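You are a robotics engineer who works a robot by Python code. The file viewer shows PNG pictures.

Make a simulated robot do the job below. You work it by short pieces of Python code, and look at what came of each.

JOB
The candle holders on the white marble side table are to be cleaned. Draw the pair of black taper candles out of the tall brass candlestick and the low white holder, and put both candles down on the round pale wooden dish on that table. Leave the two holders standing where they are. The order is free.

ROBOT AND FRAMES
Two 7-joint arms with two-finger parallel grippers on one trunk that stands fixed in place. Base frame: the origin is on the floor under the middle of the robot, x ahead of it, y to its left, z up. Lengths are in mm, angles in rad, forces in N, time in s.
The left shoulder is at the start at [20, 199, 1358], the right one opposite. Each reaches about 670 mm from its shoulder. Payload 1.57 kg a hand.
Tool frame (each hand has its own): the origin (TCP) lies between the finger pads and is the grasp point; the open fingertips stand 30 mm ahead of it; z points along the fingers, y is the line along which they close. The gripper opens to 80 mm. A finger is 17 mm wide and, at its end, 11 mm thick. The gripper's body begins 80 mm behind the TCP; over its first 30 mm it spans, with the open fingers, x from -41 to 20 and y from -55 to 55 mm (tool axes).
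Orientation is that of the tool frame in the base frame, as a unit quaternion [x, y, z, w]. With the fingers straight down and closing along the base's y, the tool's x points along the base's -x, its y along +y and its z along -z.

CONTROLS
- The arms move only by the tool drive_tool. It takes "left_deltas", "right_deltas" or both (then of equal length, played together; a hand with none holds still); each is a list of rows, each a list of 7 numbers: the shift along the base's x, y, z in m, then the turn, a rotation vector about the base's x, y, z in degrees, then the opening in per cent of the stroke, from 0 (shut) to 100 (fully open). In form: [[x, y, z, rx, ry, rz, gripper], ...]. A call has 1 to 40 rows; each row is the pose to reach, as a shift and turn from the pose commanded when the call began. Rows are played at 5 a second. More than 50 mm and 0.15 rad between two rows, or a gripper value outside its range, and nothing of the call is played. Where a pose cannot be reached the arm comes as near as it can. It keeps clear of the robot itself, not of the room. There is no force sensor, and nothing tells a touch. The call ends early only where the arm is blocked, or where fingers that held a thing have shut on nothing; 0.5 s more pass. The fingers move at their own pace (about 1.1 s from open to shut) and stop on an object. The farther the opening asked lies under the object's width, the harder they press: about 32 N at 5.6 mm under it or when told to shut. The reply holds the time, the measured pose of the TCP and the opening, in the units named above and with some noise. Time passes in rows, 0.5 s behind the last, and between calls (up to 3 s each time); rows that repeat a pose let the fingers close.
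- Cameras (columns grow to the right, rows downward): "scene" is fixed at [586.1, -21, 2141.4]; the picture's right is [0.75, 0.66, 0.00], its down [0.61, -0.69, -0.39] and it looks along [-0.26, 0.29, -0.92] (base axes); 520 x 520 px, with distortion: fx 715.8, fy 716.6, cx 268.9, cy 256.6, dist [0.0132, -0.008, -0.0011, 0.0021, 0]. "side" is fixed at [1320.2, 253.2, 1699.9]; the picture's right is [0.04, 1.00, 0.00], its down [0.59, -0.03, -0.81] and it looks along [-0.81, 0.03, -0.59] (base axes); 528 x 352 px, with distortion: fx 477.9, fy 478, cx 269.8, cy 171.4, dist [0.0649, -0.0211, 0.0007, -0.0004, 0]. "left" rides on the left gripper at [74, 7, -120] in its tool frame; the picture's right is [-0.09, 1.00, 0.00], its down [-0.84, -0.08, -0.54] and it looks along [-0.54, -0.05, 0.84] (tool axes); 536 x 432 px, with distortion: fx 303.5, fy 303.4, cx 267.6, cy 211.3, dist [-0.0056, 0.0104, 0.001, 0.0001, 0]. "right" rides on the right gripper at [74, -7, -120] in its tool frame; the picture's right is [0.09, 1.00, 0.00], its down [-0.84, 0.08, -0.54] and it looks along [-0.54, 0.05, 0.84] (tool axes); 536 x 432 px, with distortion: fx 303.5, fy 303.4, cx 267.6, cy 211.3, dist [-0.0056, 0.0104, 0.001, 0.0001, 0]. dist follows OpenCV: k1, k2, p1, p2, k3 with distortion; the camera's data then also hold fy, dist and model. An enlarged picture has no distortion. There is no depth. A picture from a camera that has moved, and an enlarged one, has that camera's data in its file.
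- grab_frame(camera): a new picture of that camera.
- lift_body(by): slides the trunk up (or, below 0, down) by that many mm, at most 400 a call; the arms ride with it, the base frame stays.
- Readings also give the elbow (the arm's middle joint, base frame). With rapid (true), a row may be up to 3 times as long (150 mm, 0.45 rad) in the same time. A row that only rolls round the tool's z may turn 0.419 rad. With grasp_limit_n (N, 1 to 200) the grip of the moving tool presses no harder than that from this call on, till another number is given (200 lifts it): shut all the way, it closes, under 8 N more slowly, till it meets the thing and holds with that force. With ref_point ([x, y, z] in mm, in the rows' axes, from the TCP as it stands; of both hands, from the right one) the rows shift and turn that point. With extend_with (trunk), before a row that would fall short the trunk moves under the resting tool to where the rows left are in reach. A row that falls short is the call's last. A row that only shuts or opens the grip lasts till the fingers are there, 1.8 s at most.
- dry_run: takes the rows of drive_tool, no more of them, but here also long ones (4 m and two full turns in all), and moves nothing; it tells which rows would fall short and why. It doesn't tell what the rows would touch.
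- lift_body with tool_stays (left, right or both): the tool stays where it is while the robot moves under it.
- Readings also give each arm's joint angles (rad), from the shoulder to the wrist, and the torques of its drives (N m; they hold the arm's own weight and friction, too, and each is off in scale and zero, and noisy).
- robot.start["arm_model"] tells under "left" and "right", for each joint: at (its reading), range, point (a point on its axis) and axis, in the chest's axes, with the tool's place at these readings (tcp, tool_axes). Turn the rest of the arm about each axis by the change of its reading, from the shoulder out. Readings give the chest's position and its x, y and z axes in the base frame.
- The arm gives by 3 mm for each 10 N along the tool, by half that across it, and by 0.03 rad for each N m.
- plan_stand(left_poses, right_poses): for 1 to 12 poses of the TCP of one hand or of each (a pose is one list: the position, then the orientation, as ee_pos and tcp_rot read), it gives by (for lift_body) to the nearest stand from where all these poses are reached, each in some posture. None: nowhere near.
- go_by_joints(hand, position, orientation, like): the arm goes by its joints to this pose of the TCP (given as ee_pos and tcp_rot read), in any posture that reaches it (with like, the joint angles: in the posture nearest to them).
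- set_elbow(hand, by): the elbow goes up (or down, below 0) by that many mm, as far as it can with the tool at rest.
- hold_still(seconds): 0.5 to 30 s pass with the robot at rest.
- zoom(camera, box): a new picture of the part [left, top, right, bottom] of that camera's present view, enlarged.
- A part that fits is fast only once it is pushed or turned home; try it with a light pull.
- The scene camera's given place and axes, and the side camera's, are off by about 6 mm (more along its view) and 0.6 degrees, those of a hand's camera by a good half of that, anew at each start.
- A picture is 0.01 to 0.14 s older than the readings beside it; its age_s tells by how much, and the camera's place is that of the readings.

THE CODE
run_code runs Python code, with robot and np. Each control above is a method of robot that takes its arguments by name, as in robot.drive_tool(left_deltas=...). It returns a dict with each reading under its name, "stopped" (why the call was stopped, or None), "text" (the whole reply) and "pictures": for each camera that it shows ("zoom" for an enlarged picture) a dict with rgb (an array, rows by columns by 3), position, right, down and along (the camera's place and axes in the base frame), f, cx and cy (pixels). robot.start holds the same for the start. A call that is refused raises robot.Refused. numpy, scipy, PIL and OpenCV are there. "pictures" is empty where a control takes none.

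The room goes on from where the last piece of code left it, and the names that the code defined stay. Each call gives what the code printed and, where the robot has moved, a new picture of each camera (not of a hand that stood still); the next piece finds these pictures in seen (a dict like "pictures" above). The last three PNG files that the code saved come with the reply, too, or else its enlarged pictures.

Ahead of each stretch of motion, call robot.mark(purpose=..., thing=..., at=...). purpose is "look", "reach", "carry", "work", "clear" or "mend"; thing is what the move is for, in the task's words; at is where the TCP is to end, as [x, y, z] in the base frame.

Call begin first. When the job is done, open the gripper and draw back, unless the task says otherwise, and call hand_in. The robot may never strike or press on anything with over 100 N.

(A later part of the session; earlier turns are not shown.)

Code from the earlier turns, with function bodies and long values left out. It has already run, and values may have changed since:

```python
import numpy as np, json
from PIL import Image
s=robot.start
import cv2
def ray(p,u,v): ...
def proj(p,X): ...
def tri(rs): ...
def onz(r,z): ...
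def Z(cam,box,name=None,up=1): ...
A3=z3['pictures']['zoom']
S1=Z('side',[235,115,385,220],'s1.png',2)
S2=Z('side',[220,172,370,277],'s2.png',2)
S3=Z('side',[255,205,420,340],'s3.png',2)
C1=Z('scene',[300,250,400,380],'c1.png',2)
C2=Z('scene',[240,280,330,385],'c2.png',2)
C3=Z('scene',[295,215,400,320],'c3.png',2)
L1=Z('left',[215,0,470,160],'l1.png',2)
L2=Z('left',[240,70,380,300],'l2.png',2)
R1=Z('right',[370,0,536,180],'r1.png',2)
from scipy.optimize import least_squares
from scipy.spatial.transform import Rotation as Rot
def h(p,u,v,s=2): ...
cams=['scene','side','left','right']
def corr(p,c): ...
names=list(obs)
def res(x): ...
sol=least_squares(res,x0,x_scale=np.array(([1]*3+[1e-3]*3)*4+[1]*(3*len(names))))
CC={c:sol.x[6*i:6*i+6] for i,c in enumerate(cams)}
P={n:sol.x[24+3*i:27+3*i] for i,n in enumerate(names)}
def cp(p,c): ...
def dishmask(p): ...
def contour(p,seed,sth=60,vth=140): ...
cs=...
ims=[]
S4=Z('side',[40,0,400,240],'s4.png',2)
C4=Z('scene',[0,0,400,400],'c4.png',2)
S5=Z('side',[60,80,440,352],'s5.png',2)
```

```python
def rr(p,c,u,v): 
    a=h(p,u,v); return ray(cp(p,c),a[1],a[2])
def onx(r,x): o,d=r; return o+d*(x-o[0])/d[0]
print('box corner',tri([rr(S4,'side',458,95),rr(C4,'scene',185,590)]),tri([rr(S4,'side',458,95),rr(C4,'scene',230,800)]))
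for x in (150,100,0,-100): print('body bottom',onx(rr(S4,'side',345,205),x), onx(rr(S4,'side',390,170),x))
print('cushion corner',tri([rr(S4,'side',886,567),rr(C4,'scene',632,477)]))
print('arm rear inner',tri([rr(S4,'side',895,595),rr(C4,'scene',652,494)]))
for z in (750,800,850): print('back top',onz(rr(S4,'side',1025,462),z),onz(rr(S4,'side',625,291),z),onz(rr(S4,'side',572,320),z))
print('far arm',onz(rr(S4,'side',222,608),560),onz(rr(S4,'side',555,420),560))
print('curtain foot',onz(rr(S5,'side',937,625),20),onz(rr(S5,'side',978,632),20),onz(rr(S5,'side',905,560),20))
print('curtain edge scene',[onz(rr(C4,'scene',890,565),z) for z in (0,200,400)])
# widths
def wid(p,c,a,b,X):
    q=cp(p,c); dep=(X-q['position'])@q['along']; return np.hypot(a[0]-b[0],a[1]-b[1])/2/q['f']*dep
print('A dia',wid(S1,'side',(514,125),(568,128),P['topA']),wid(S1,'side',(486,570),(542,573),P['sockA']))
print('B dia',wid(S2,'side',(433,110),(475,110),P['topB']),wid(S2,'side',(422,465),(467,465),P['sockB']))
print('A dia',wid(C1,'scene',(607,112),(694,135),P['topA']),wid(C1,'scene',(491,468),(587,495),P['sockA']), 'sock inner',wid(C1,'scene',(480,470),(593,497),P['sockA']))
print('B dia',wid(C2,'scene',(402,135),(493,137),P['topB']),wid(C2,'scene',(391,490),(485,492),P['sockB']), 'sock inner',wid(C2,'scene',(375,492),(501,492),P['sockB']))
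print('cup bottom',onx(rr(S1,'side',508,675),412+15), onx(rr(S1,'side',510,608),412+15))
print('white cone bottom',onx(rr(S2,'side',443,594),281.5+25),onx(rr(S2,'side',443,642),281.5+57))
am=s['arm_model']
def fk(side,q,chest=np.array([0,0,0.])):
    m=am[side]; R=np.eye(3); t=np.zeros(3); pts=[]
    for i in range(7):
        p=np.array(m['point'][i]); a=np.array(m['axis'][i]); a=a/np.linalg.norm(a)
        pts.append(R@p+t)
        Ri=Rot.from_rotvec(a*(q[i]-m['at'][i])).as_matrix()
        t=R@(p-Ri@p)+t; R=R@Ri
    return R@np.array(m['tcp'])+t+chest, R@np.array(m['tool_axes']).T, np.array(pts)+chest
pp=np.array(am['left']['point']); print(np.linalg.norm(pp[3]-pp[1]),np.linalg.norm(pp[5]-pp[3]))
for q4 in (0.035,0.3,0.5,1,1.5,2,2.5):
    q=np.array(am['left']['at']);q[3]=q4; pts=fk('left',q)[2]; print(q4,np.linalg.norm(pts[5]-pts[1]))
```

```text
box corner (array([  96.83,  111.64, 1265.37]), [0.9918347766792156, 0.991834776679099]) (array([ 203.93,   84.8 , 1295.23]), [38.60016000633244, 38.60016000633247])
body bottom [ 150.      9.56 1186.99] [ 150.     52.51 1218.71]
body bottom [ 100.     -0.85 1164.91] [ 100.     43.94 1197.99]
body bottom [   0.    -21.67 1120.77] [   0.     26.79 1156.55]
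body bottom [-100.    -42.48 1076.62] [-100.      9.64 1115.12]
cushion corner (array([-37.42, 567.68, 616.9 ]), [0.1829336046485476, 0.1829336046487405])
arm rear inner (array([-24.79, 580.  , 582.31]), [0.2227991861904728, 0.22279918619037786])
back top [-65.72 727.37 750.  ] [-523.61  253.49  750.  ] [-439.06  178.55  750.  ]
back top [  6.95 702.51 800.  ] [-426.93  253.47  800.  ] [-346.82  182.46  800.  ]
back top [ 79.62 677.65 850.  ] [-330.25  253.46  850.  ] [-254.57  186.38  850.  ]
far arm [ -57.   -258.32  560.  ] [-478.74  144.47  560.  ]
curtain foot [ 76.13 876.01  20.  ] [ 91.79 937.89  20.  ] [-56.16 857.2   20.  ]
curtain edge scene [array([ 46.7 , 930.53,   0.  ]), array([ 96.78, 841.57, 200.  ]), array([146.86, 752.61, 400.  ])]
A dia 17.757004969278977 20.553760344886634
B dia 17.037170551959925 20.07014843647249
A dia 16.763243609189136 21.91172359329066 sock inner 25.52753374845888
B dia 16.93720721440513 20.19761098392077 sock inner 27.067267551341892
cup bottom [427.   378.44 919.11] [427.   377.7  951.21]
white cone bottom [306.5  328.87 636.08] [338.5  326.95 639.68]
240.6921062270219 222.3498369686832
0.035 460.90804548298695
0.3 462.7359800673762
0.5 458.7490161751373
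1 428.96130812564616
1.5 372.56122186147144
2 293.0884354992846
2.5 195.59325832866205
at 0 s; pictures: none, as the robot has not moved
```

```python
F1=Z('scene',[255,205,320,270],'f1.png',2)
F2=Z('side',[255,55,335,110],'f2.png',2)
F3=Z('left',[130,130,420,290],'f3.png',2)
```

```text
at 0 s; pictures: f1.png, f2.png, f3.png
```

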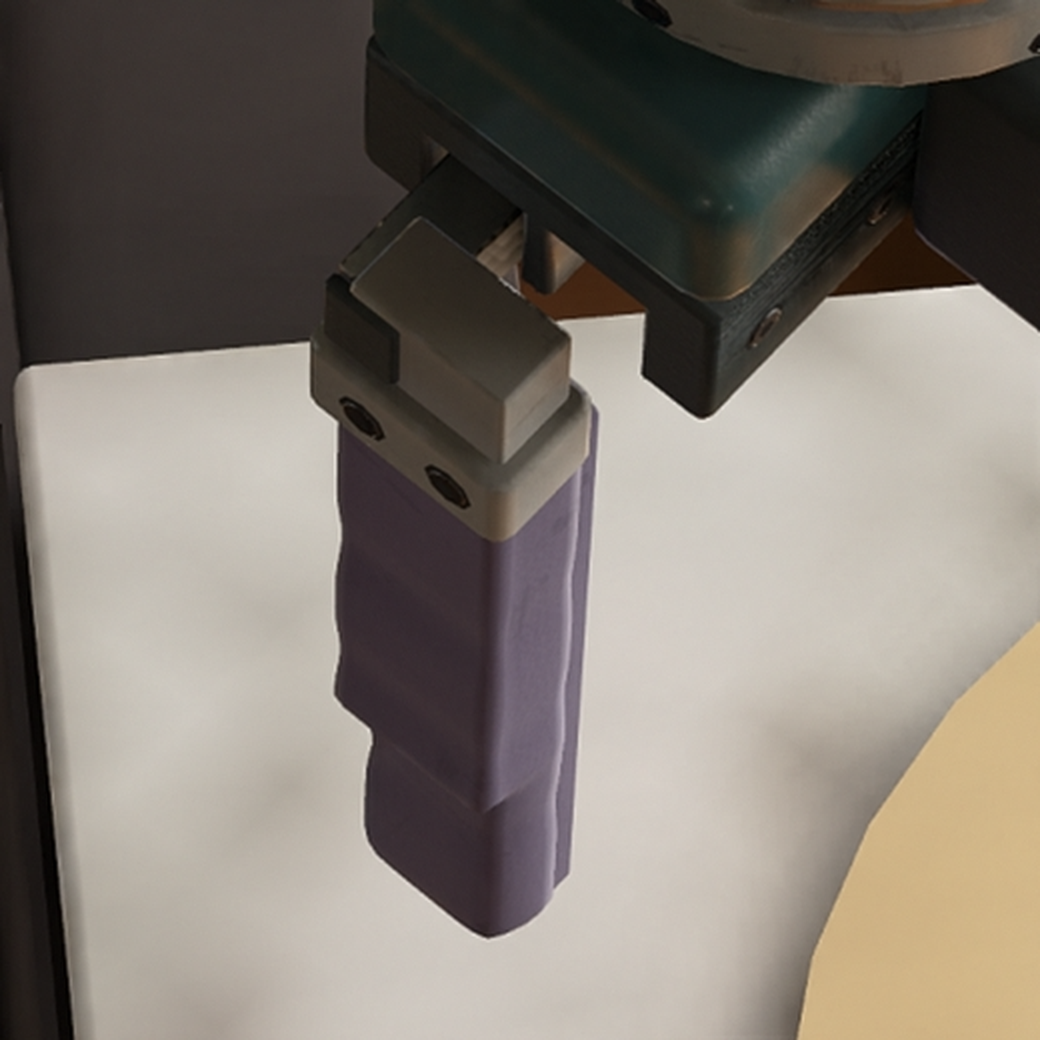

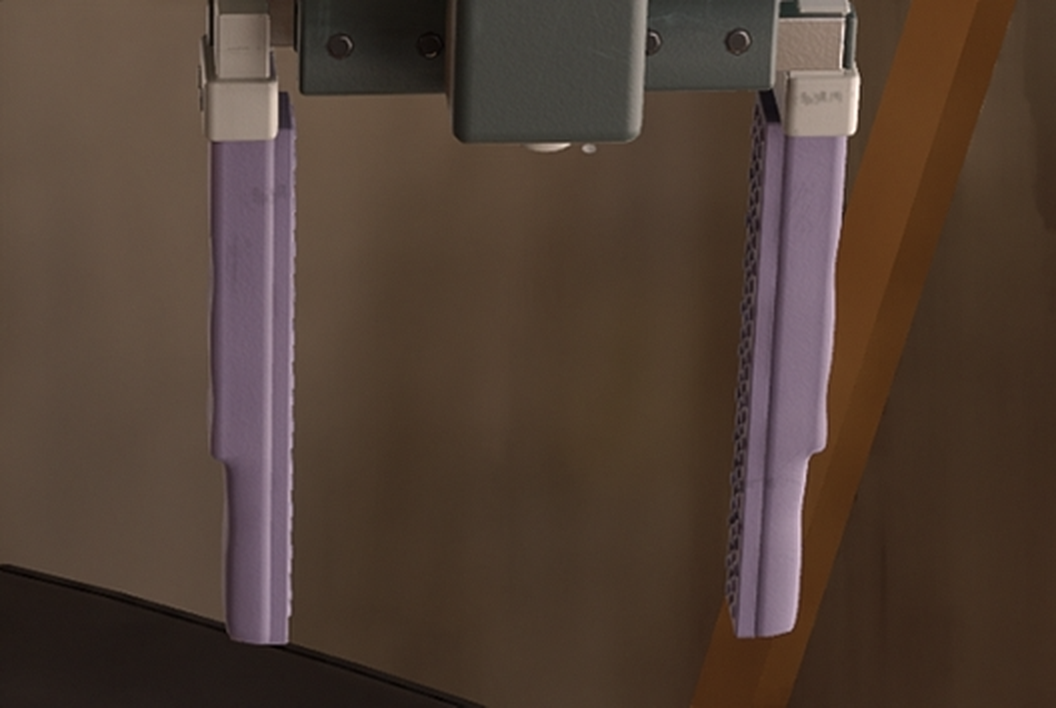

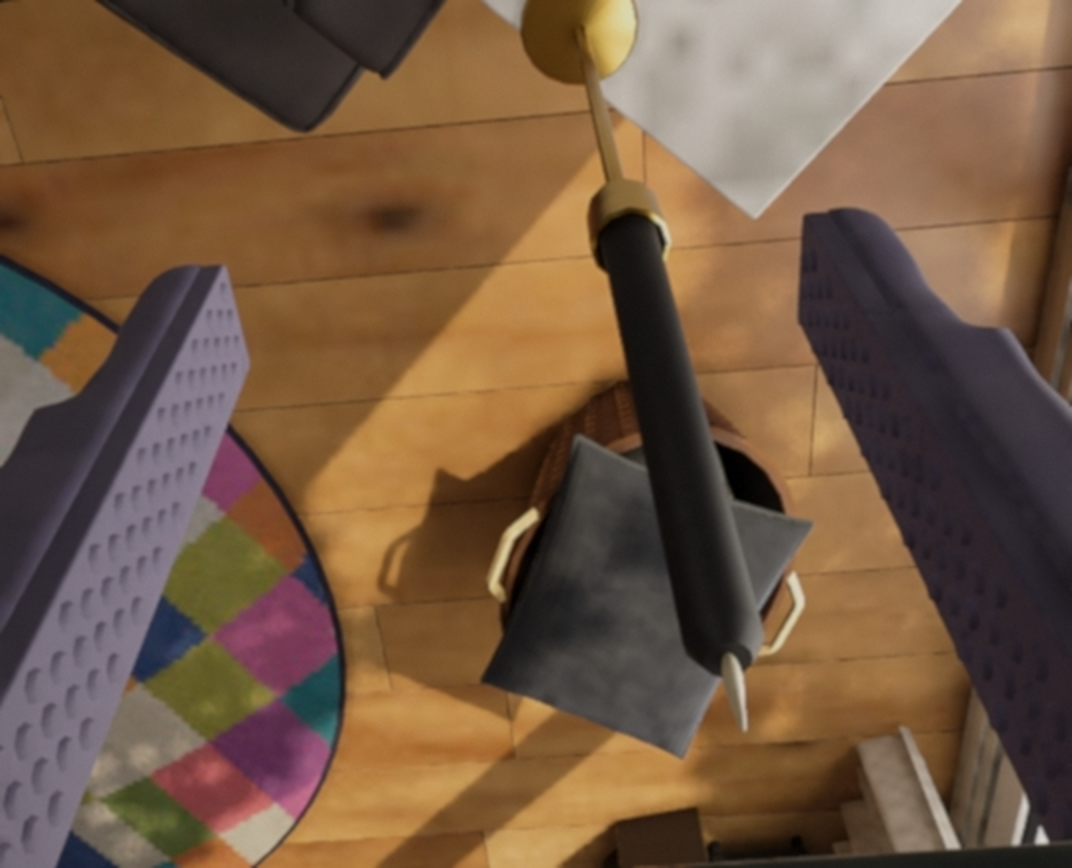

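```python
Rl=Rot.from_quat(s['left_tcp_rot']).as_matrix(); Tl=np.array([320.4,345.6,1203.3])
Tr=np.array([348.7,8.0,1235.2])
F4=Z('side',[95,50,180,108],'f4.png',2)
F5=Z('right',[130,130,420,290],'f5.png',2)
known=[('left',h(F3,224,266),Tl+Rl@[8.5,-40,30]),('left',h(F3,250,366),Tl+Rl@[-8.5,-40,30]),('left',h(F3,804,215),Tl+Rl@[8.5,40,30]),('left',h(F3,798,320),Tl+Rl@[-8.5,40,30]),
('side',h(F2,288,643),Tl+Rl@[-8.5,-40,30]),('side',h(F2,739,637),Tl+Rl@[-8.5,40,30]),('scene',h(F1,570,878),Tl+Rl@[-8.5,-40,30])]
for c,(p,u,v),X in known:
    for q in (p,cp(p,c)):
        o,d=ray(q,u,v); Y=o+d*((X-o)@d); print(c,X,Y-X,end=' | ')
    print()
for p in (L1,L2,F3,A3): print(p['position'],p['along']*100,p['right']*100)
for sy in (-40,40): print(proj(cp(F4,'side'),Tr+Rl@[-8.5,sy,30])*2, proj(cp(F5,'right'),[Tr+Rl@[8.5,sy,30],Tr+Rl@[-8.5,sy,30]])*2)
```

```text
left [ 311.9  305.6 1173.3] [-2.05 -1.36 -0.43] | left [ 311.9  305.6 1173.3] [-0.26 -0.89  0.17] | 
left [ 328.9  305.6 1173.3] [-2.23 -1.32 -0.76] | left [ 328.9  305.6 1173.3] [-0.7  -0.83 -0.11] | 
left [ 311.9  385.6 1173.3] [-2.1   1.99 -0.4 ] | left [ 311.9  385.6 1173.3] [-0.31  1.26  0.17] | 
left [ 328.9  385.6 1173.3] [-2.34  1.99 -0.77] | left [ 328.9  385.6 1173.3] [-0.8   1.26 -0.12] | 
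side [ 328.9  305.6 1173.3] [ 1.85  5.57 -2.85] | side [ 328.9  305.6 1173.3] [-0.57 -0.25  1.05] | 
side [ 328.9  385.6 1173.3] [ 2.64  7.02 -3.09] | side [ 328.9  385.6 1173.3] [-0.26  1.36  0.84] | 
scene [ 328.9  305.6 1173.3] [12.46 -2.71 -4.04] | scene [ 328.9  305.6 1173.3] [-1.05 -0.56  0.09] | 
[ 247.1  351.8 1323. ] [ 53.94  -5.14 -84.04] [ 9.34 99.57 -0.09]
[ 247.1  351.8 1323. ] [ 53.94  -5.14 -84.04] [ 9.34 99.57 -0.09]
[ 247.1  351.8 1323. ] [ 53.94  -5.14 -84.04] [ 9.34 99.57 -0.09]
[ 247.1  351.8 1323. ] [ 53.94  -5.14 -84.04] [ 9.34 99.57 -0.09]
[[369.28 621.53]] [[220.62 247.09]
 [225.71 351.32]]
[[811.87 613.98]] [[769.52 294.48]
 [745.58 393.81]]
at 0 s; pictures: f4.png, f5.png
```

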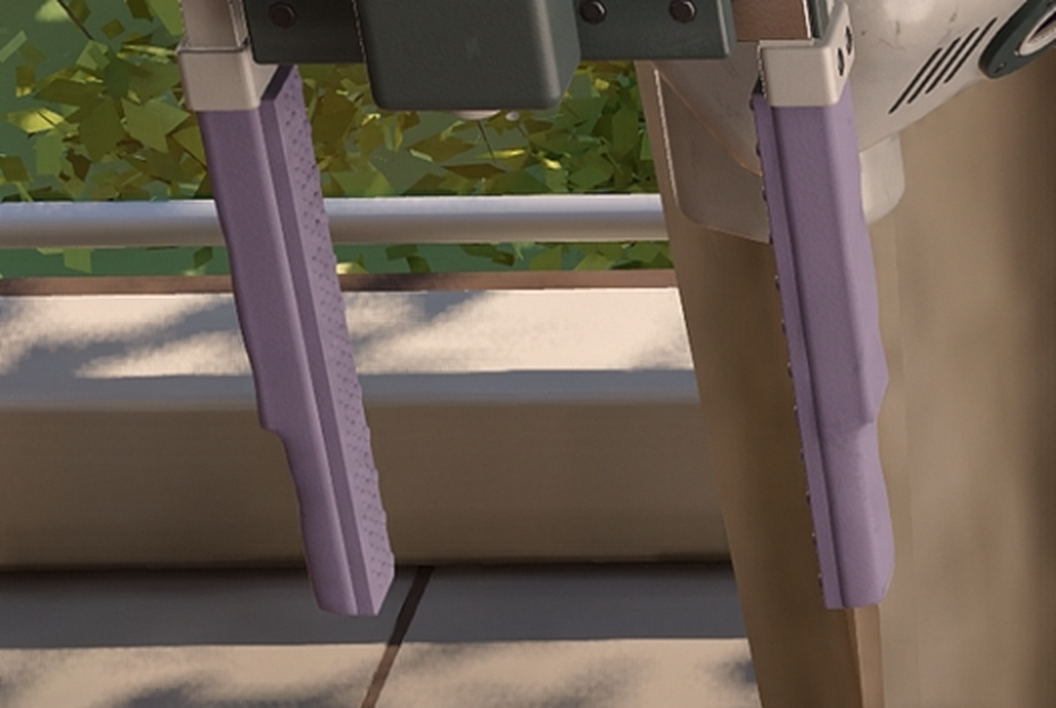

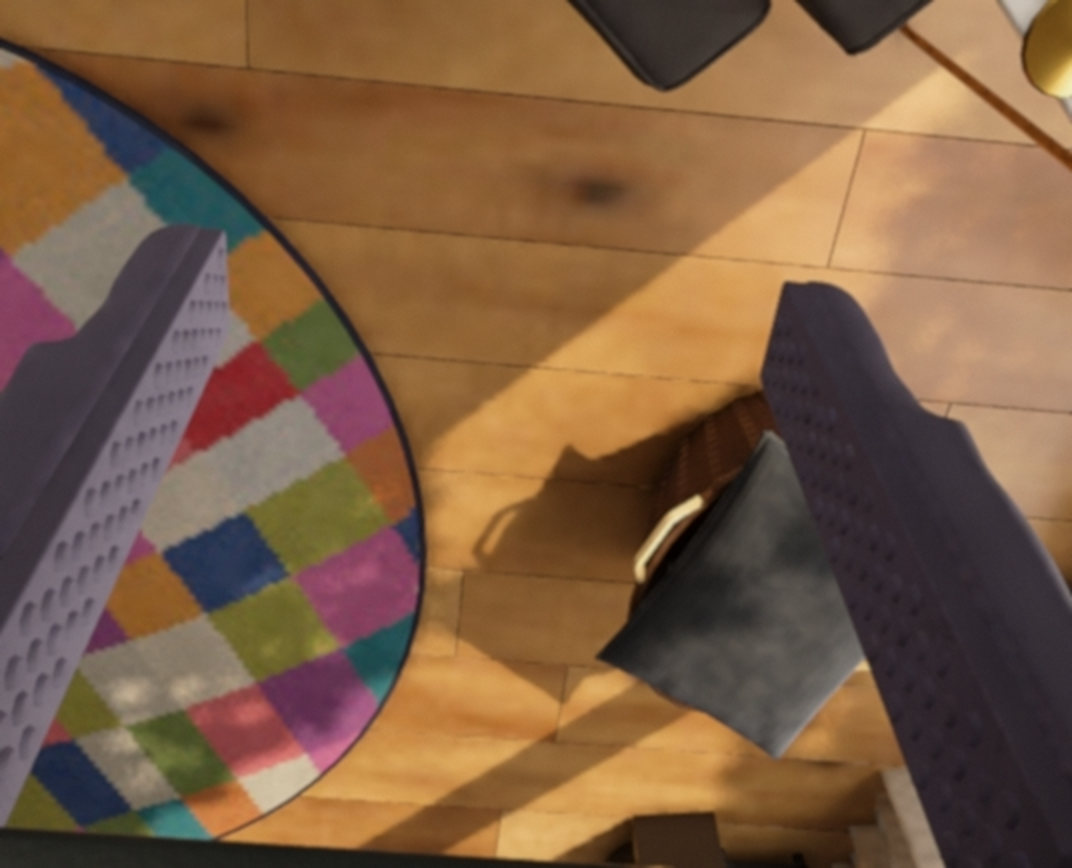

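```python
g=40.7
known=[('left',h(F3,224,266),Tl+Rl@[8.5,-g,30]),('left',h(F3,250,366),Tl+Rl@[-8.5,-g,30]),('left',h(F3,804,215),Tl+Rl@[8.5,g,30]),('left',h(F3,798,320),Tl+Rl@[-8.5,g,30]),
('side',h(F2,288,643),Tl+Rl@[-8.5,-g,30]),('side',h(F2,739,637),Tl+Rl@[-8.5,g,30]),('scene',h(F1,570,878),Tl+Rl@[-8.5,-g,30]),
('side',h(F4,375,615),Tr+Rl@[-8.5,-g,30]),('side',h(F4,826,608),Tr+Rl@[-8.5,g,30]),
('right',h(F5,225,231),Tr+Rl@[8.5,-g,30]),('right',h(F5,229,332),Tr+Rl@[-8.5,-g,30]),('right',h(F5,785,283),Tr+Rl@[8.5,g,30]),('right',h(F5,761,380),Tr+Rl@[-8.5,g,30])]
def res2(x):
    r=list(res(x)); cc={c:x[6*i:6*i+6] for i,c in enumerate(cams)}
    for c,(p,u,v),X in known:
        o,d=ray(corr(p,cc[c]),u,v); r+=list(np.cross(X-o,d)/0.7)
    return np.array(r)
sol=least_squares(res2,sol.x,x_scale=np.array(([1]*3+[1e-3]*3)*4+[1]*(3*len(names))))
CC={c:sol.x[6*i:6*i+6] for i,c in enumerate(cams)}
P={n:sol.x[24+3*i:27+3*i] for i,n in enumerate(names)}
cov=np.linalg.inv(sol.jac.T@sol.jac); sd=np.sqrt(np.diag(cov))
print(sol.cost)
for c in cams: print(c,CC[c][:3],np.degrees(CC[c][3:]))
for i,n in enumerate(names): print(n,P[n],sd[24+3*i:27+3*i])

rng=np.array(am['left']['range'])
def ik(T,R,zs,q0,w=0.02):
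    ch=np.array([0,0,zs])
    def f(q):
        t,r,_=fk('left',q,ch)
        return np.concatenate([(t-T)/100,Rot.from_matrix(r@R.T).as_rotvec()*2,w*(q-q0)])
    so=least_squares(f,np.clip(q0,rng[:,0]+1e-3,rng[:,1]-1e-3),bounds=(rng[:,0],rng[:,1]),max_nfev=40)
    t,r,pts=fk('left',so.x,ch)
    return so.x,np.linalg.norm(t-T),np.degrees(Rot.from_matrix(r@R.T).magnitude()),pts
def Rgrasp(az,al):
    return (Rot.from_euler('z',az,degrees=True)*Rot.from_euler('y',-(90-al),degrees=True)).as_matrix()@Rl
def Rplace(az,al):  # az: direction of the candle's tip
    return (Rot.from_euler('z',az,degrees=True)*Rot.from_euler('y',al,degrees=True)).as_matrix()@Rl
q0=np.array(am['left']['at'])
for zs in (958,1000):
  for al in (12,20):
    print('zs',zs,'al',al)
    for nm,X,azs in (('B',np.array([281.5,330.3,785]),(-50,-35,-20)),('A',np.array([412,380.4,1040]),(-30,-15,0,15))):
        for az in azs:
            R=Rgrasp(az,al); q,e,ea,pts=ik(X-24*R[:,2],R,zs,q0); print(nm,az,q,round(e,1),round(ea,1),pts[3].round(),pts[5].round())
    for X in ([268,561,640],[316,553,640]):
        R=Rplace(-100,al); q,e,ea,pts=ik(np.array(X)-24*R[:,2],R,zs,q0); print('place',q,round(e,1),round(ea,1),pts[3].round(),pts[5].round())
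```

```text
15.465746414991841
scene [-2.87 -0.68  0.65] [0.15 0.55 0.04]
side [3.23 0.28 5.39] [0.02 0.   0.42]
left [ 3.21 -0.79 -2.39] [ 0.08 -0.14  0.08]
right [ 0.59 -0.48  1.58] [-0.1   0.06  0.2 ]
tipA [ 413.1   380.21 1174.74] [0.8  0.6  0.82]
tipB [282.77 329.35 922.92] [0.83 0.69 1.25]
topA [ 413.61  380.47 1155.08] [0.78 0.6  0.84]
topB [282.91 330.14 902.18] [0.99 0.83 1.43]
sockA [413.18 379.92 946.05] [0.81 0.71 1.1 ]
sockB [282.74 329.77 679.1 ] [1.3  1.05 2.24]
baseA [412.78 379.33 627.62] [1.13 0.97 2.18]
c_near [545.96 488.66 614.37] [1.27 1.26 2.26]
c_w [329.59 255.2  613.93] [1.27 0.96 2.26]
c_e [285.34 733.04 614.26] [1.68 1.86 2.38]
c_far [ 67.47 501.59 614.36] [1.95 1.58 2.41]
zs 958 al 12
B -50 [ 2.61  2.38 -2.28  1.66  2.23 -1.44 -1.36] 0.0 0.0 [-46. 378. 811.] [134. 506. 834.]
B -35 [ 2.41  2.57 -2.18  1.96  2.15 -1.13 -1.25] 0.1 0.0 [-95. 347. 807.] [ 94. 462. 834.]
B -20 [ 1.15  2.16 -2.03  2.24  0.88  0.57  0.23] 0.1 0.0 [-88. 411. 993.] [ 66. 409. 834.]
A -30 [ 1.29  1.62 -0.74  1.47  2.35 -1.   -0.69] 0.1 0.0 [ 31. 439. 975.] [ 214.  495. 1089.]
A -15 [ 0.77  0.93  0.52  1.83  1.28 -1.58 -0.14] 0.0 0.0 [128. 399. 879.] [ 191.  440. 1089.]
A 0 [ 1.4   1.76 -0.82  2.09  1.31 -0.8   0.54] 0.0 0.0 [ -2. 438. 980.] [ 183.  380. 1089.]
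A 15 [ 1.21  1.57 -0.56  2.24  0.9  -1.23  0.94] 0.0 0.0 [ 41. 438. 974.] [ 191.  321. 1089.]
place [ 0.69  1.47 -0.97  1.24  1.38 -1.2  -1.93] 0.1 0.0 [ 61. 435. 932.] [260. 513. 869.]
place [ 0.88  1.23 -0.95  1.    1.22 -1.33 -2.  ] 0.1 0.0 [106. 417. 906.] [307. 505. 869.]
zs 958 al 20
B -50 [ 2.51  2.3  -2.23  1.75  2.19 -1.37 -1.27] 0.1 0.0 [-52. 392. 833.] [140. 499. 865.]
B -35 [ 2.35  2.49 -2.12  2.04  2.05 -1.11 -1.08] 0.1 0.1 [-96. 362. 824.] [101. 456. 865.]
B -20 [ 1.01  2.21 -1.82  2.32  0.86  0.41  0.35] 0.1 0.0 [ -87.  406. 1017.] [ 75. 405. 865.]
A -30 [ 1.09  1.18  0.06  1.37  1.67 -1.58 -0.43] 0.0 0.0 [112. 421. 940.] [ 222.  490. 1120.]
A -15 [ 0.9   1.11  0.28  1.72  1.38 -1.58 -0.08] 0.0 0.0 [114. 416. 916.] [ 200.  437. 1120.]
A 0 [ 0.87  1.15  0.2   1.97  1.14 -1.57  0.28] 0.0 0.0 [108. 419. 918.] [ 192.  380. 1120.]
A 15 [ 1.21  1.33 -0.35  2.11  0.98 -1.55  0.73] 0.0 0.0 [ 90. 429. 958.] [ 200.  323. 1120.]
place [ 0.69  1.52 -1.06  1.44  1.21 -1.13 -1.69] 0.1 0.0 [ 52. 437. 940.] [254. 482. 860.]
place [ 0.83  1.31 -1.03  1.23  1.11 -1.26 -1.77] 0.1 0.0 [ 92. 424. 911.] [302. 474. 860.]
zs 1000 al 12
B -50 [ 2.72  2.47 -2.35  1.54  2.12 -1.51 -1.46] 0.1 0.0 [-36. 362. 832.] [134. 506. 834.]
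B -35 [ 0.68  1.85 -1.77  1.85  0.77  0.97  0.33] 0.1 0.0 [ -10.  436. 1029.] [ 94. 462. 834.]
B -20 [ 1.15  1.99 -2.19  2.12  1.03  0.72  0.02] 0.1 0.0 [ -57.  426. 1018.] [ 66. 409. 834.]
A -30 [ 1.43  1.71 -1.09  1.56  2.51 -0.86 -0.87] 0.1 0.0 [  12.  439. 1013.] [ 214.  495. 1089.]
A -15 [ 1.54  1.83 -1.18  1.91  1.98 -0.57 -0.27] 0.1 0.0 [ -17.  436. 1011.] [ 191.  440. 1089.]
A 0 [ 0.54  0.79  0.58  2.18  0.94 -1.56  0.09] 0.0 0.0 [119. 380. 876.] [ 183.  380. 1089.]
A 15 [ 0.53  0.93  0.32  2.34  0.62 -1.59  0.5 ] 0.1 0.0 [110. 396. 896.] [ 191.  321. 1089.]
place [ 0.61  1.37 -0.97  1.14  1.36 -1.1  -1.95] 0.1 0.0 [ 71. 429. 952.] [260. 513. 869.]
place [ 0.82  1.14 -0.97  0.86  1.22 -1.21 -2.04] 0.1 0.0 [117. 408. 930.] [307. 505. 869.]
zs 1000 al 20
B -50 [ 2.66  2.42 -2.32  1.66  2.04 -1.47 -1.34] 0.1 0.1 [-41. 372. 844.] [140. 499. 865.]
B -35 [ 2.43  2.57 -2.24  1.95  1.99 -1.14 -1.21] 0.0 0.0 [-91. 346. 845.] [101. 456. 865.]
B -20 [ 1.11  2.08 -2.03  2.22  0.97  0.46  0.14] 0.1 0.0 [ -71.  419. 1032.] [ 75. 405. 865.]
A -30 [ 1.25  1.62 -0.76  1.49  2.26 -1.05 -0.66] 0.1 0.0 [  32.  439. 1016.] [ 222.  490. 1120.]
A -15 [ 1.41  1.75 -0.93  1.83  1.9  -0.82 -0.16] 0.1 0.0 [   2.  438. 1019.] [ 200.  437. 1120.]
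A 0 [ 0.65  0.95  0.44  2.09  1.02 -1.64  0.19] 0.0 0.0 [118. 400. 912.] [ 192.  380. 1120.]
A 15 [ 0.71  1.14  0.13  2.23  0.82 -1.63  0.64] 0.1 0.0 [102. 418. 944.] [ 200.  323. 1120.]
place [ 0.63  1.43 -1.1   1.34  1.17 -1.02 -1.67] 0.1 0.0 [ 63. 433. 962.] [254. 482. 860.]
place [ 0.78  1.23 -1.08  1.12  1.1  -1.14 -1.76] 0.1 0.0 [101. 416. 936.] [302. 474. 860.]
at 0 s; pictures: none, as the robot has not moved
```

```python
from scipy.spatial.transform import Slerp
XB=np.array([282.8,330.0,785]); XA=np.array([413.3,380.2,1036])
def lin(p0,p1,n):
    sl=Slerp([0,1],Rot.from_matrix([p0[1],p1[1]]))
    return [(p0[0]+(p1[0]-p0[0])*t,sl(t).as_matrix()) for t in np.linspace(0,1,n+1)[1:]]
def keyposes(al,azB,azA,zs):
    dz=np.array([0,0,1357.5-zs]); d=25.5
    RB=Rgrasp(azB,al); RA=Rgrasp(azA,al); RP=Rplace(-100,al)
    up=np.array([0,0,1.])
    K=[('start',Tl-dz,Rl),('preB',XB-(d+55)*RB[:,2],RB),('B',XB-d*RB[:,2],RB),('Bup',XB-d*RB[:,2]+60*up,RB),
       ('over',np.array([316,553,720])-d*RP[:,2],RP),('place',np.array([316,553,640])-d*RP[:,2],RP),('back',np.array([316,553,720])-d*RP[:,2],RP),
       ('preA',XA-(d+70)*RA[:,2],RA),('A',XA-d*RA[:,2],RA),('Aup',XA-d*RA[:,2]+50*up,RA),
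       ('over',np.array([268,561,720])-d*RP[:,2],RP),('place',np.array([268,561,640])-d*RP[:,2],RP)]
    return K
def sim(K,zs,q=None):
    q=q0.copy() if q is None else q
    for a,b in zip(K[:-1],K[1:]):
        m6=-9
        for T,R in lin(a[1:],b[1:],8):
            q,e,ea,pts=ik(T,R,zs,q); m6=max(m6,q[5])
        print(b[0].ljust(6),q,round(e,1),round(ea,1),'el',pts[3].round(),'wr',pts[5].round(),'max q6',round(m6,2))
for al,azB,azA,zs in ((30,-40,-25,1040),(35,-40,-25,1060)):
    print(al,azB,azA,zs); K=keyposes(al,azB,azA,zs); sim(K,zs)
    rows=[list((T-K[0][1])/1000)+list(np.degrees(Rot.from_matrix(R@Rl.T).as_rotvec()))+[100] for n,T,R in K[1:]]
    print(robot.dry_run(left_deltas=rows)['text'])
```

```text
30 -40 -25 1040
preB   [ 1.75  2.21 -2.08  1.84  2.51 -0.93 -1.59] 0.0 0.0 el [-100.  404. 1005.] wr [ 90. 492. 930.] max q6 -0.7
B      [ 1.84  2.08 -2.29  1.88  2.51 -0.71 -1.6 ] 0.0 0.0 el [-70. 418. 997.] wr [127. 461. 903.] max q6 -0.71
Bup    [ 1.7   2.13 -1.96  2.    2.44 -0.79 -1.36] 0.0 0.0 el [ -84.  415. 1017.] wr [127. 461. 963.] max q6 -0.72
over   [ 1.42  1.35 -1.88  1.43  1.02 -1.13 -1.41] 0.0 0.0 el [  96.  427. 1021.] wr [296. 437. 924.] max q6 -0.89
place  [ 1.19  1.15 -1.95  1.16  1.04 -0.87 -1.3 ] 0.0 0.0 el [128. 407. 987.] wr [296. 437. 844.] max q6 -0.87
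back   [ 1.42  1.35 -1.88  1.43  1.02 -1.13 -1.41] 0.0 0.0 el [  95.  427. 1020.] wr [296. 437. 924.] max q6 -0.9
preA   [ 2.01  1.7  -1.29  1.57  2.02 -1.36 -0.45] 0.0 0.0 el [  13.  439. 1045.] wr [ 174.  492. 1189.] max q6 -1.23
A      [ 1.91  1.61 -1.42  1.6   2.   -1.1  -0.44] 0.0 0.0 el [  34.  439. 1049.] wr [ 228.  466. 1154.] max q6 -1.1
Aup    [ 2.02  1.49 -1.33  1.47  1.95 -1.28 -0.37] 0.0 0.0 el [  58.  435. 1065.] wr [ 228.  466. 1204.] max q6 -1.12
over   [ 1.43  1.54 -1.92  1.62  0.95 -1.12 -1.38] 0.0 0.0 el [  51.  437. 1027.] wr [248. 445. 924.] max q6 -1.12
place  [ 1.22  1.33 -2.03  1.38  0.92 -0.84 -1.18] 0.0 0.0 el [  92.  425. 1001.] wr [248. 445. 844.] max q6 -0.84
every row is in reach
35 -40 -25 1060
preB   [ 1.65  2.15 -2.06  1.88  2.48 -0.84 -1.56] 0.0 0.0 el [ -91.  412. 1039.] wr [101. 483. 952.] max q6 -0.66
B      [ 1.73  1.99 -2.27  1.89  2.51 -0.62 -1.58] 0.0 0.0 el [ -56.  425. 1030.] wr [135. 454. 920.] max q6 -0.62
Bup    [ 1.58  2.07 -1.92  2.01  2.4  -0.72 -1.32] 0.0 0.0 el [ -73.  420. 1050.] wr [135. 454. 980.] max q6 -0.63
over   [ 1.3   1.3  -1.86  1.44  0.87 -1.11 -1.24] 0.0 0.0 el [ 103.  423. 1029.] wr [293. 420. 913.] max q6 -0.81
place  [ 1.08  1.08 -1.91  1.12  0.88 -0.87 -1.13] 0.0 0.0 el [135. 398. 988.] wr [293. 420. 833.] max q6 -0.87
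back   [ 1.3   1.3  -1.86  1.44  0.87 -1.11 -1.25] 0.0 0.0 el [ 103.  423. 1029.] wr [293. 420. 913.] max q6 -0.9
preA   [ 1.94  1.65 -1.23  1.56  1.97 -1.41 -0.42] 0.0 0.0 el [  21.  439. 1070.] wr [ 187.  486. 1211.] max q6 -1.2
A      [ 1.83  1.58 -1.36  1.59  1.96 -1.15 -0.41] 0.0 0.0 el [  41.  438. 1071.] wr [ 238.  462. 1171.] max q6 -1.15
Aup    [ 1.94  1.46 -1.27  1.46  1.9  -1.34 -0.35] 0.0 0.0 el [  64.  434. 1085.] wr [ 238.  462. 1221.] max q6 -1.17
over   [ 1.3   1.48 -1.9   1.64  0.79 -1.09 -1.19] 0.0 0.0 el [  62.  435. 1039.] wr [245. 428. 913.] max q6 -1.09
place  [ 1.08  1.24 -1.99  1.34  0.75 -0.85 -0.99] 0.0 0.0 el [ 103.  418. 1004.] wr [245. 428. 833.] max q6 -0.85
every row is in reach
at 0 s; pictures: scene, side
```

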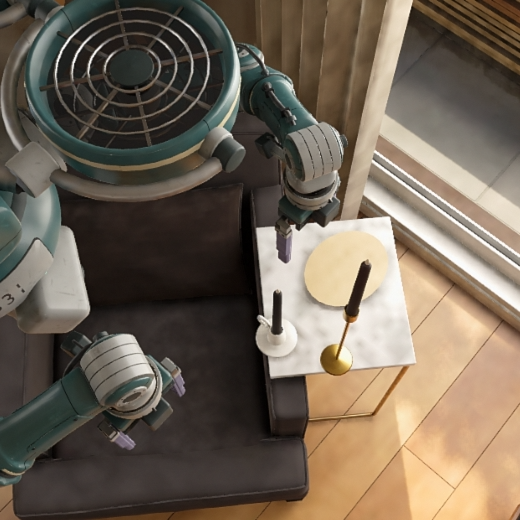

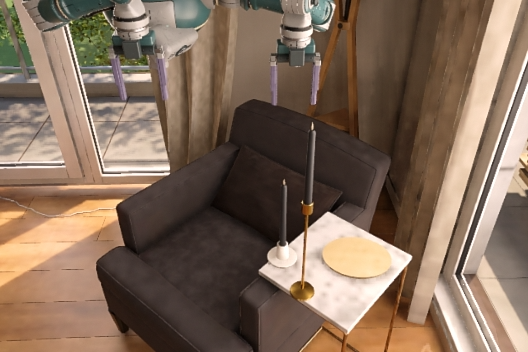

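```python
AL=30; D=25.0
RB=Rgrasp(-40,AL)
cmd={'T':Tl.copy(),'R':Rl.copy(),'g':100.}
def ease(t): return 0.5-0.5*np.cos(np.pi*t)
def mkrows(poses):
    return [[float(v) for v in list((T-cmd['T'])/1000)+list(np.degrees(Rot.from_matrix(R@cmd['R'].T).as_rotvec()))+[g]] for T,R,g in poses]
def seg(T1,R1,g1,n):
    sl=Slerp([0,1],Rot.from_matrix([cmd['R'],R1]))
    return [(cmd['T']+(T1-cmd['T'])*e,sl(min(1,e)).as_matrix(),cmd['g']+(g1-cmd['g'])*e) for e in ease(np.linspace(0,1,n+1)[1:])]
def show(r):
    print('stopped',r['stopped']); 
    Rm=Rot.from_quat(r['left_tcp_rot']).as_matrix()
    print('pos',r['left_ee_pos'],'cmd',cmd['T'],'rot err deg',np.degrees(Rot.from_matrix(Rm@cmd['R'].T).as_rotvec()),'w',r['left_gripper_width'])
    print('q',r['left_joint angles'],'tq',r['left_joint torques'],'elbow',r['left_elbow'],'chest',r['chest position'])
def play(poses,**kw):
    global last
    r=robot.drive_tool(left_deltas=mkrows(poses),**kw)
    cmd['T'],cmd['R'],cmd['g']=poses[-1][0].copy(),poses[-1][1].copy(),poses[-1][2]
    last=r; show(r); return r
DROP=315.
preB=XB-(D+55)*RB[:,2]
ps=seg(preB+[0,0,DROP],RB,65,15)
print(robot.dry_run(left_deltas=mkrows(ps))['text'])
robot.mark(purpose='reach',thing='black taper candle in the low white holder',at=[float(v) for v in XB-D*RB[:,2]])
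r=play(ps)
print(r['text'])
if r['stopped'] is None and np.linalg.norm(np.array(r['left_ee_pos'])-cmd['T'])<4:
    r=robot.lift_body(by=-DROP); cmd['T']=cmd['T']-[0,0,DROP]; show(r); print(r['text'])
```

```text
every row is in reach
stopped None
pos [229.7, 374.2, 1139.9] cmd [ 229.73  374.53 1140.  ] rot err deg [ 0.08 -0.09 -0.19] w 52.1
q [1.689, 2.185, -2.08, 1.84, 2.573, -0.894, -1.655] tq [0.23, -1.98, 6.17, -0.21, 0.88, 0.03, 0.02] elbow [-96.8, 406.6, 1327.3] chest [-0.1, -0.7, 1356.7]
t: 3.5
left_ee_pos: [229.7, 374.2, 1139.9]
left_tcp_rot: [0.298, 0.813, -0.171, 0.47]
left_gripper_width: 52.1
left_joint angles: [1.689, 2.185, -2.08, 1.84, 2.573, -0.894, -1.655]
left_joint torques: [0.23, -1.98, 6.17, -0.21, 0.88, 0.03, 0.02]
left_elbow: [-96.8, 406.6, 1327.3]
right_ee_pos: [348.5, 8.2, 1235.5]
right_tcp_rot: [0.0, 1.0, 0.0, 0.0]
right_gripper_width: 80.1
right_joint angles: [1.606, 0.037, -1.237, 1.299, -1.628, 1.902, -1.883]
right_joint torques: [9.18, 0.36, 2.98, 0.25, -0.08, -0.04, 0.01]
right_elbow: [260.6, -181.7, 1374.6]
left joints allow a turn about the tool's z of: [1.745, -4.887]
trunk travel left (down, up): [-733.0, 507.0]
chest position: [-0.1, -0.7, 1356.7]
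chest axes: [[1.0, 0.0, 0.0], [0.0, 1.0, 0.0], [0.0, 0.0, 1.0]]
stopped None
pos [230.9, 373.6, 826.0] cmd [229.73 374.53 825.  ] rot err deg [ 0.23 -0.09  0.04] w 52.1
q [1.7, 2.19, -2.077, 1.843, 2.559, -0.901, -1.639] tq [0.74, -2.02, 5.55, -0.26, 0.96, 0.07, -0.05] elbow [-98.9, 409.2, 1014.4] chest [-0.1, 0.2, 1041.4]
t: 8.1
left_ee_pos: [230.9, 373.6, 826.0]
left_tcp_rot: [0.297, 0.814, -0.169, 0.47]
left_gripper_width: 52.1
left_joint angles: [1.7, 2.19, -2.077, 1.843, 2.559, -0.901, -1.639]
left_joint torques: [0.74, -2.02, 5.55, -0.26, 0.96, 0.07, -0.05]
left_elbow: [-98.9, 409.2, 1014.4]
right_ee_pos: [348.5, 8.6, 921.2]
right_tcp_rot: [0.0, 1.0, 0.0, 0.0]
right_gripper_width: 80.1
right_joint angles: [1.614, 0.038, -1.243, 1.299, -1.62, 1.901, -1.883]
right_joint torques: [8.61, 1.03, 2.95, 0.44, -0.14, -0.09, 0.01]
right_elbow: [257.9, -180.4, 1060.8]
trunk travel left (down, up): [-418.0, 822.0]
chest position: [-0.1, 0.2, 1041.4]
chest axes: [[1.0, 0.0, 0.0001], [0.0, 1.0, 0.0001], [-0.0001, -0.0001, 1.0]]
at 8 s; pictures: scene, right, left, side
```

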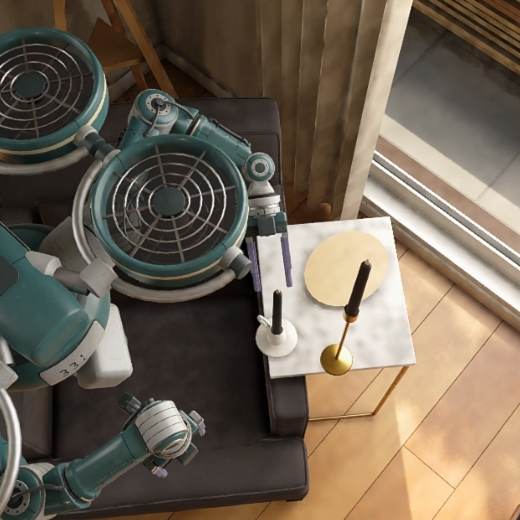

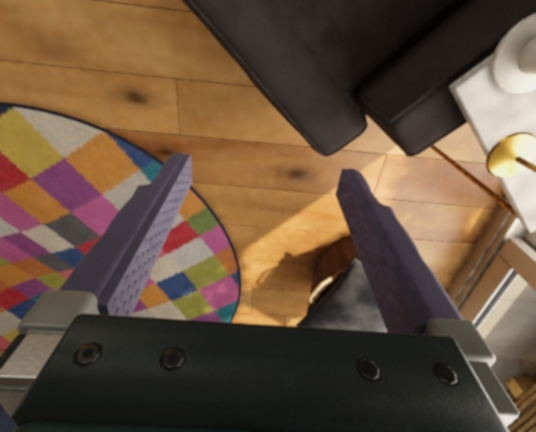

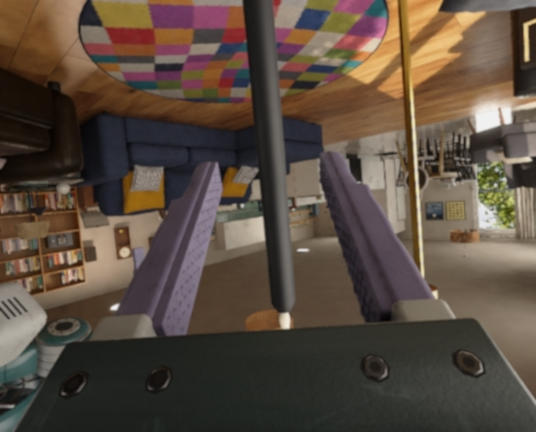

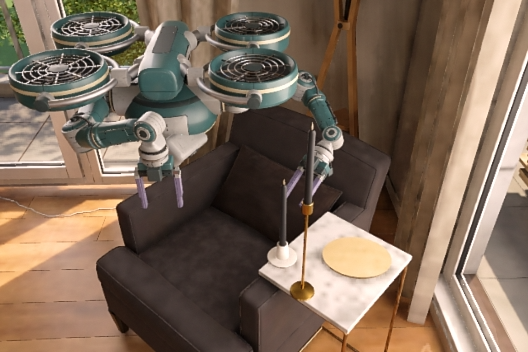

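```python
def axes(p): return np.stack([p['right'],p['down'],p['along']],1)
A0={c:axes(s['pictures'][c]) for c in ('left','right')}
def cp(p,c,CC_=None):
    cc=(CC_ or CC)[c]
    if c in A0:
        M=axes(p)@A0[c].T; cc=np.concatenate([M@cc[:3],M@cc[3:]])
    return corr(p,cc)
def over(p,c,pts,name,up=2):
    im=np.array(Image.fromarray(p['rgb']).resize((p['rgb'].shape[1]*up,p['rgb'].shape[0]*up),Image.LANCZOS))
    uv=(proj(cp(p,c),pts)+0.5)*up-0.5
    for u,v in uv:
        if abs(u)<1e4 and abs(v)<1e4: cv2.circle(im,(int(round(u)),int(round(v))),2,(255,0,0),-1)
    Image.fromarray(im).save(name); return uv
def tips(r):
    T=np.array(r['left_ee_pos']);R=Rot.from_quat(r['left_tcp_rot']).as_matrix();w=r['left_gripper_width']/2+0.7
    return [T+R@[a,b,30] for b in (-w,w) for a in (8.5,-8.5)]
pts=tips(r)+[P['tipB'],P['topB'],P['sockB'],XB,P['sockA'],P['baseA'],(P['sockA']+P['baseA'])/2]
G1=Z('left',[130,60,450,340]);print(over(G1,'left',pts,'g1.png'))
G2=Z('scene',[235,260,315,340]);print(over(G2,'scene',pts,'g2.png'))
G3=Z('side',[235,170,365,255]);print(over(G3,'side',pts,'g3.png'))
print('fan',tri([ray(cp(seen['scene'],'scene'),168,202),ray(cp(seen['side'],'side'),252,62)]),tri([ray(cp(seen['scene'],'scene'),243,269),ray(cp(seen['side'],'side'),253,110)]))
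```

```text
[[ 306.74  321.93]
 [ 324.02  408.48]
 [ 620.92  295.25]
 [ 621.14  384.66]
 [ 513.86  865.22]
 [ 509.55  775.48]
 [ 423.25 -254.5 ]
 [ 465.45  247.98]
 [ 938.87  808.36]
 [ 869.08 -323.6 ]
 [ 904.99  258.86]]
[[ 333.25  395.62]
 [ 339.25  413.49]
 [ 677.37  346.84]
 [ 687.46  364.09]
 [ 550.76  376.41]
 [ 554.41  424.9 ]
 [ 544.37  901.6 ]
 [ 548.87  692.  ]
 [1520.18  651.27]
 [1323.45 1276.96]
 [1411.6   996.61]]
[[410.17 255.62]
 [396.81 235.87]
 [530.77 313.77]
 [518.38 294.22]
 [397.44  80.08]
 [398.72 129.35]
 [386.98 604.39]
 [392.42 390.06]
 [589.85 272.46]
 [545.9  966.99]
 [566.26 645.17]]
fan (array([ 136.93,  247.92, 1197.54]), [1.7674584750074793, 1.7674584750073494]) (array([ 275.39,  253.86, 1133.83]), [4.449329651608025, 4.4493296516079885])
at 8 s; pictures: g1.png, g2.png, g3.png
```

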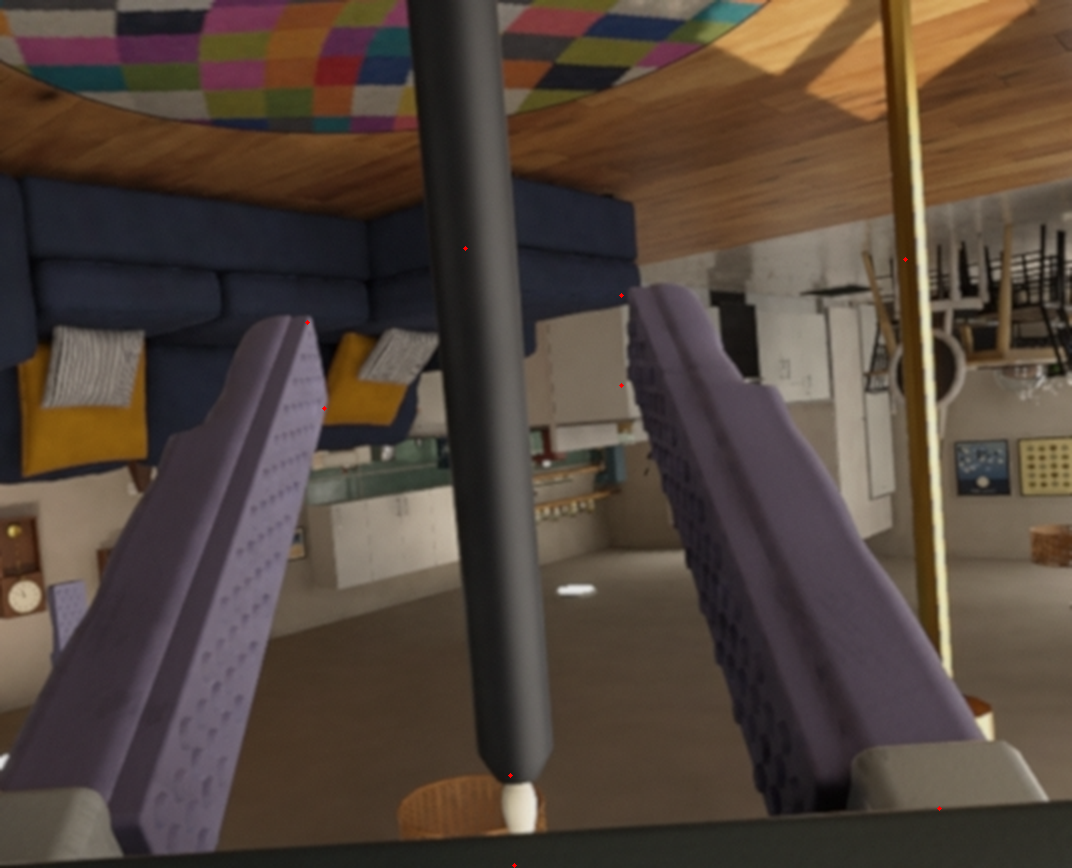

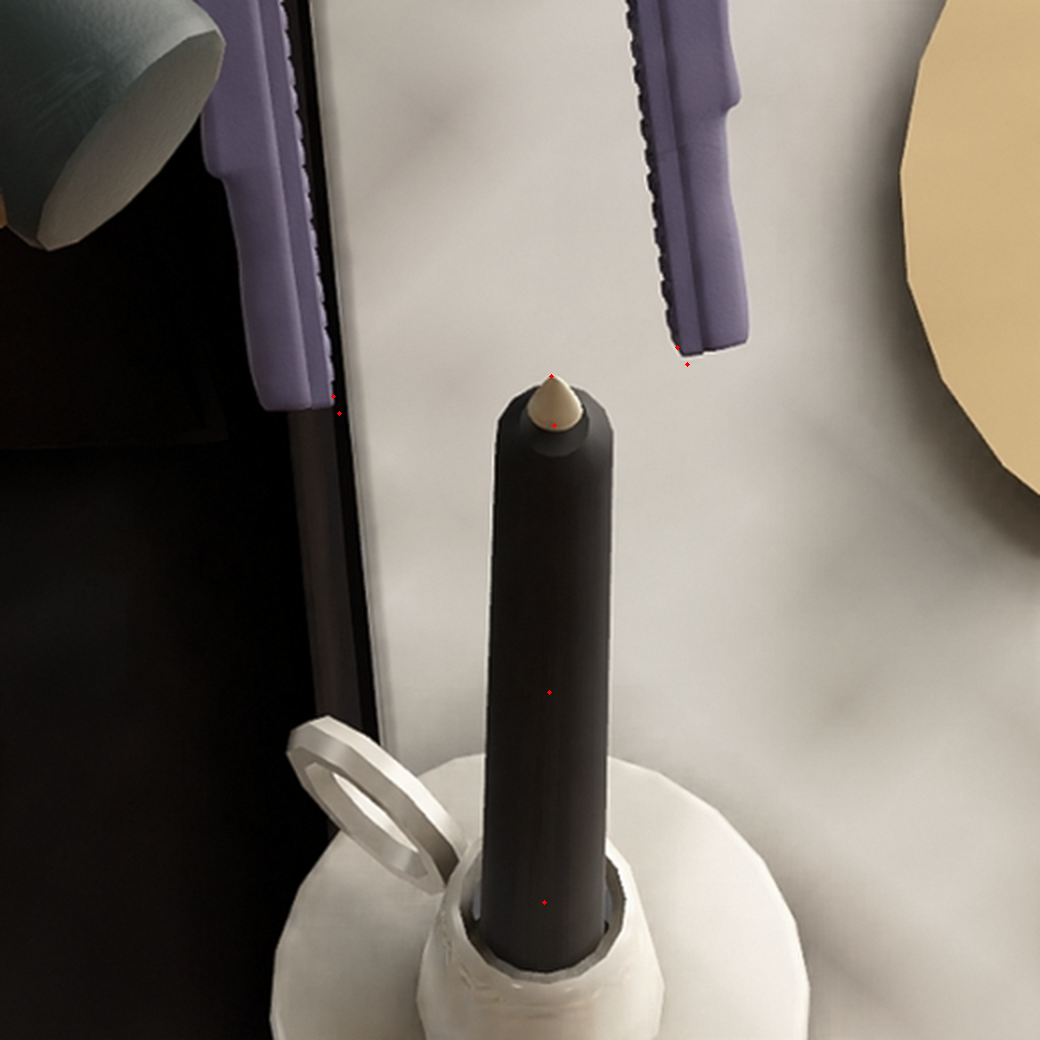

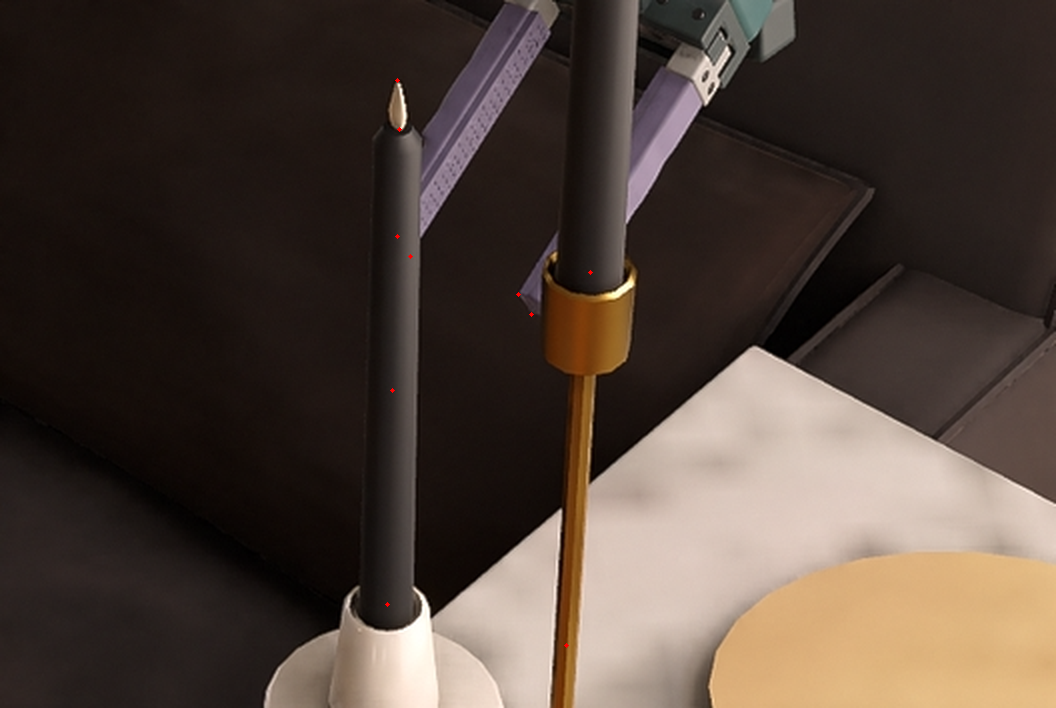

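```python
XB=np.array([282.8,330.1,780.])
TB=XB-D*RB[:,2]
robot.mark(purpose='reach',thing='black taper candle in the low white holder',at=[float(v) for v in TB])
ps=seg(TB,RB,50,6)+[(TB,RB,0)]
r=play(ps,grasp_limit_n=20)
pts=tips(r)+[P['tipB'],P['topB'],P['sockB'],XB]
G1=Z('left',[130,60,450,340]);print(over(G1,'left',pts,'g1.png'))
G2=Z('scene',[240,280,330,385]);print(over(G2,'scene',pts,'g2.png'))
G3=Z('side',[220,172,370,277]);print(over(G3,'side',pts,'g3.png'))
```

```text
stopped None
pos [266.8, 344.5, 793.8] cmd [266.21 344.02 792.5 ] rot err deg [-0.12 -0.19 -0.17] w 17.7
q [1.824, 2.047, -2.314, 1.855, 2.581, -0.691, -1.674] tq [1.53, -1.93, 5.81, 0.0, 0.54, -0.03, 0.0] elbow [-63.4, 421.8, 1000.1] chest [-0.1, 0.3, 1041.4]
[[ 407.97  317.22]
 [ 419.76  404.76]
 [ 520.45  307.72]
 [ 526.12  396.27]
 [ 524.29 1167.85]
 [ 519.36 1057.04]
 [ 413.36 -253.96]
 [ 463.84  362.92]]
[[400.25 358.6 ]
 [406.28 374.67]
 [493.23 345.68]
 [500.35 361.59]
 [444.61  89.45]
 [447.4  126.43]
 [439.74 489.93]
 [443.38 337.75]]
[[432.14 319.12]
 [420.69 303.6 ]
 [467.71 337.51]
 [456.54 322.06]
 [453.47  45.74]
 [454.54  86.73]
 [444.77 481.99]
 [449.33 312.44]]
at 11 s; pictures: scene, left, side, g1.png, g2.png, g3.png
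```

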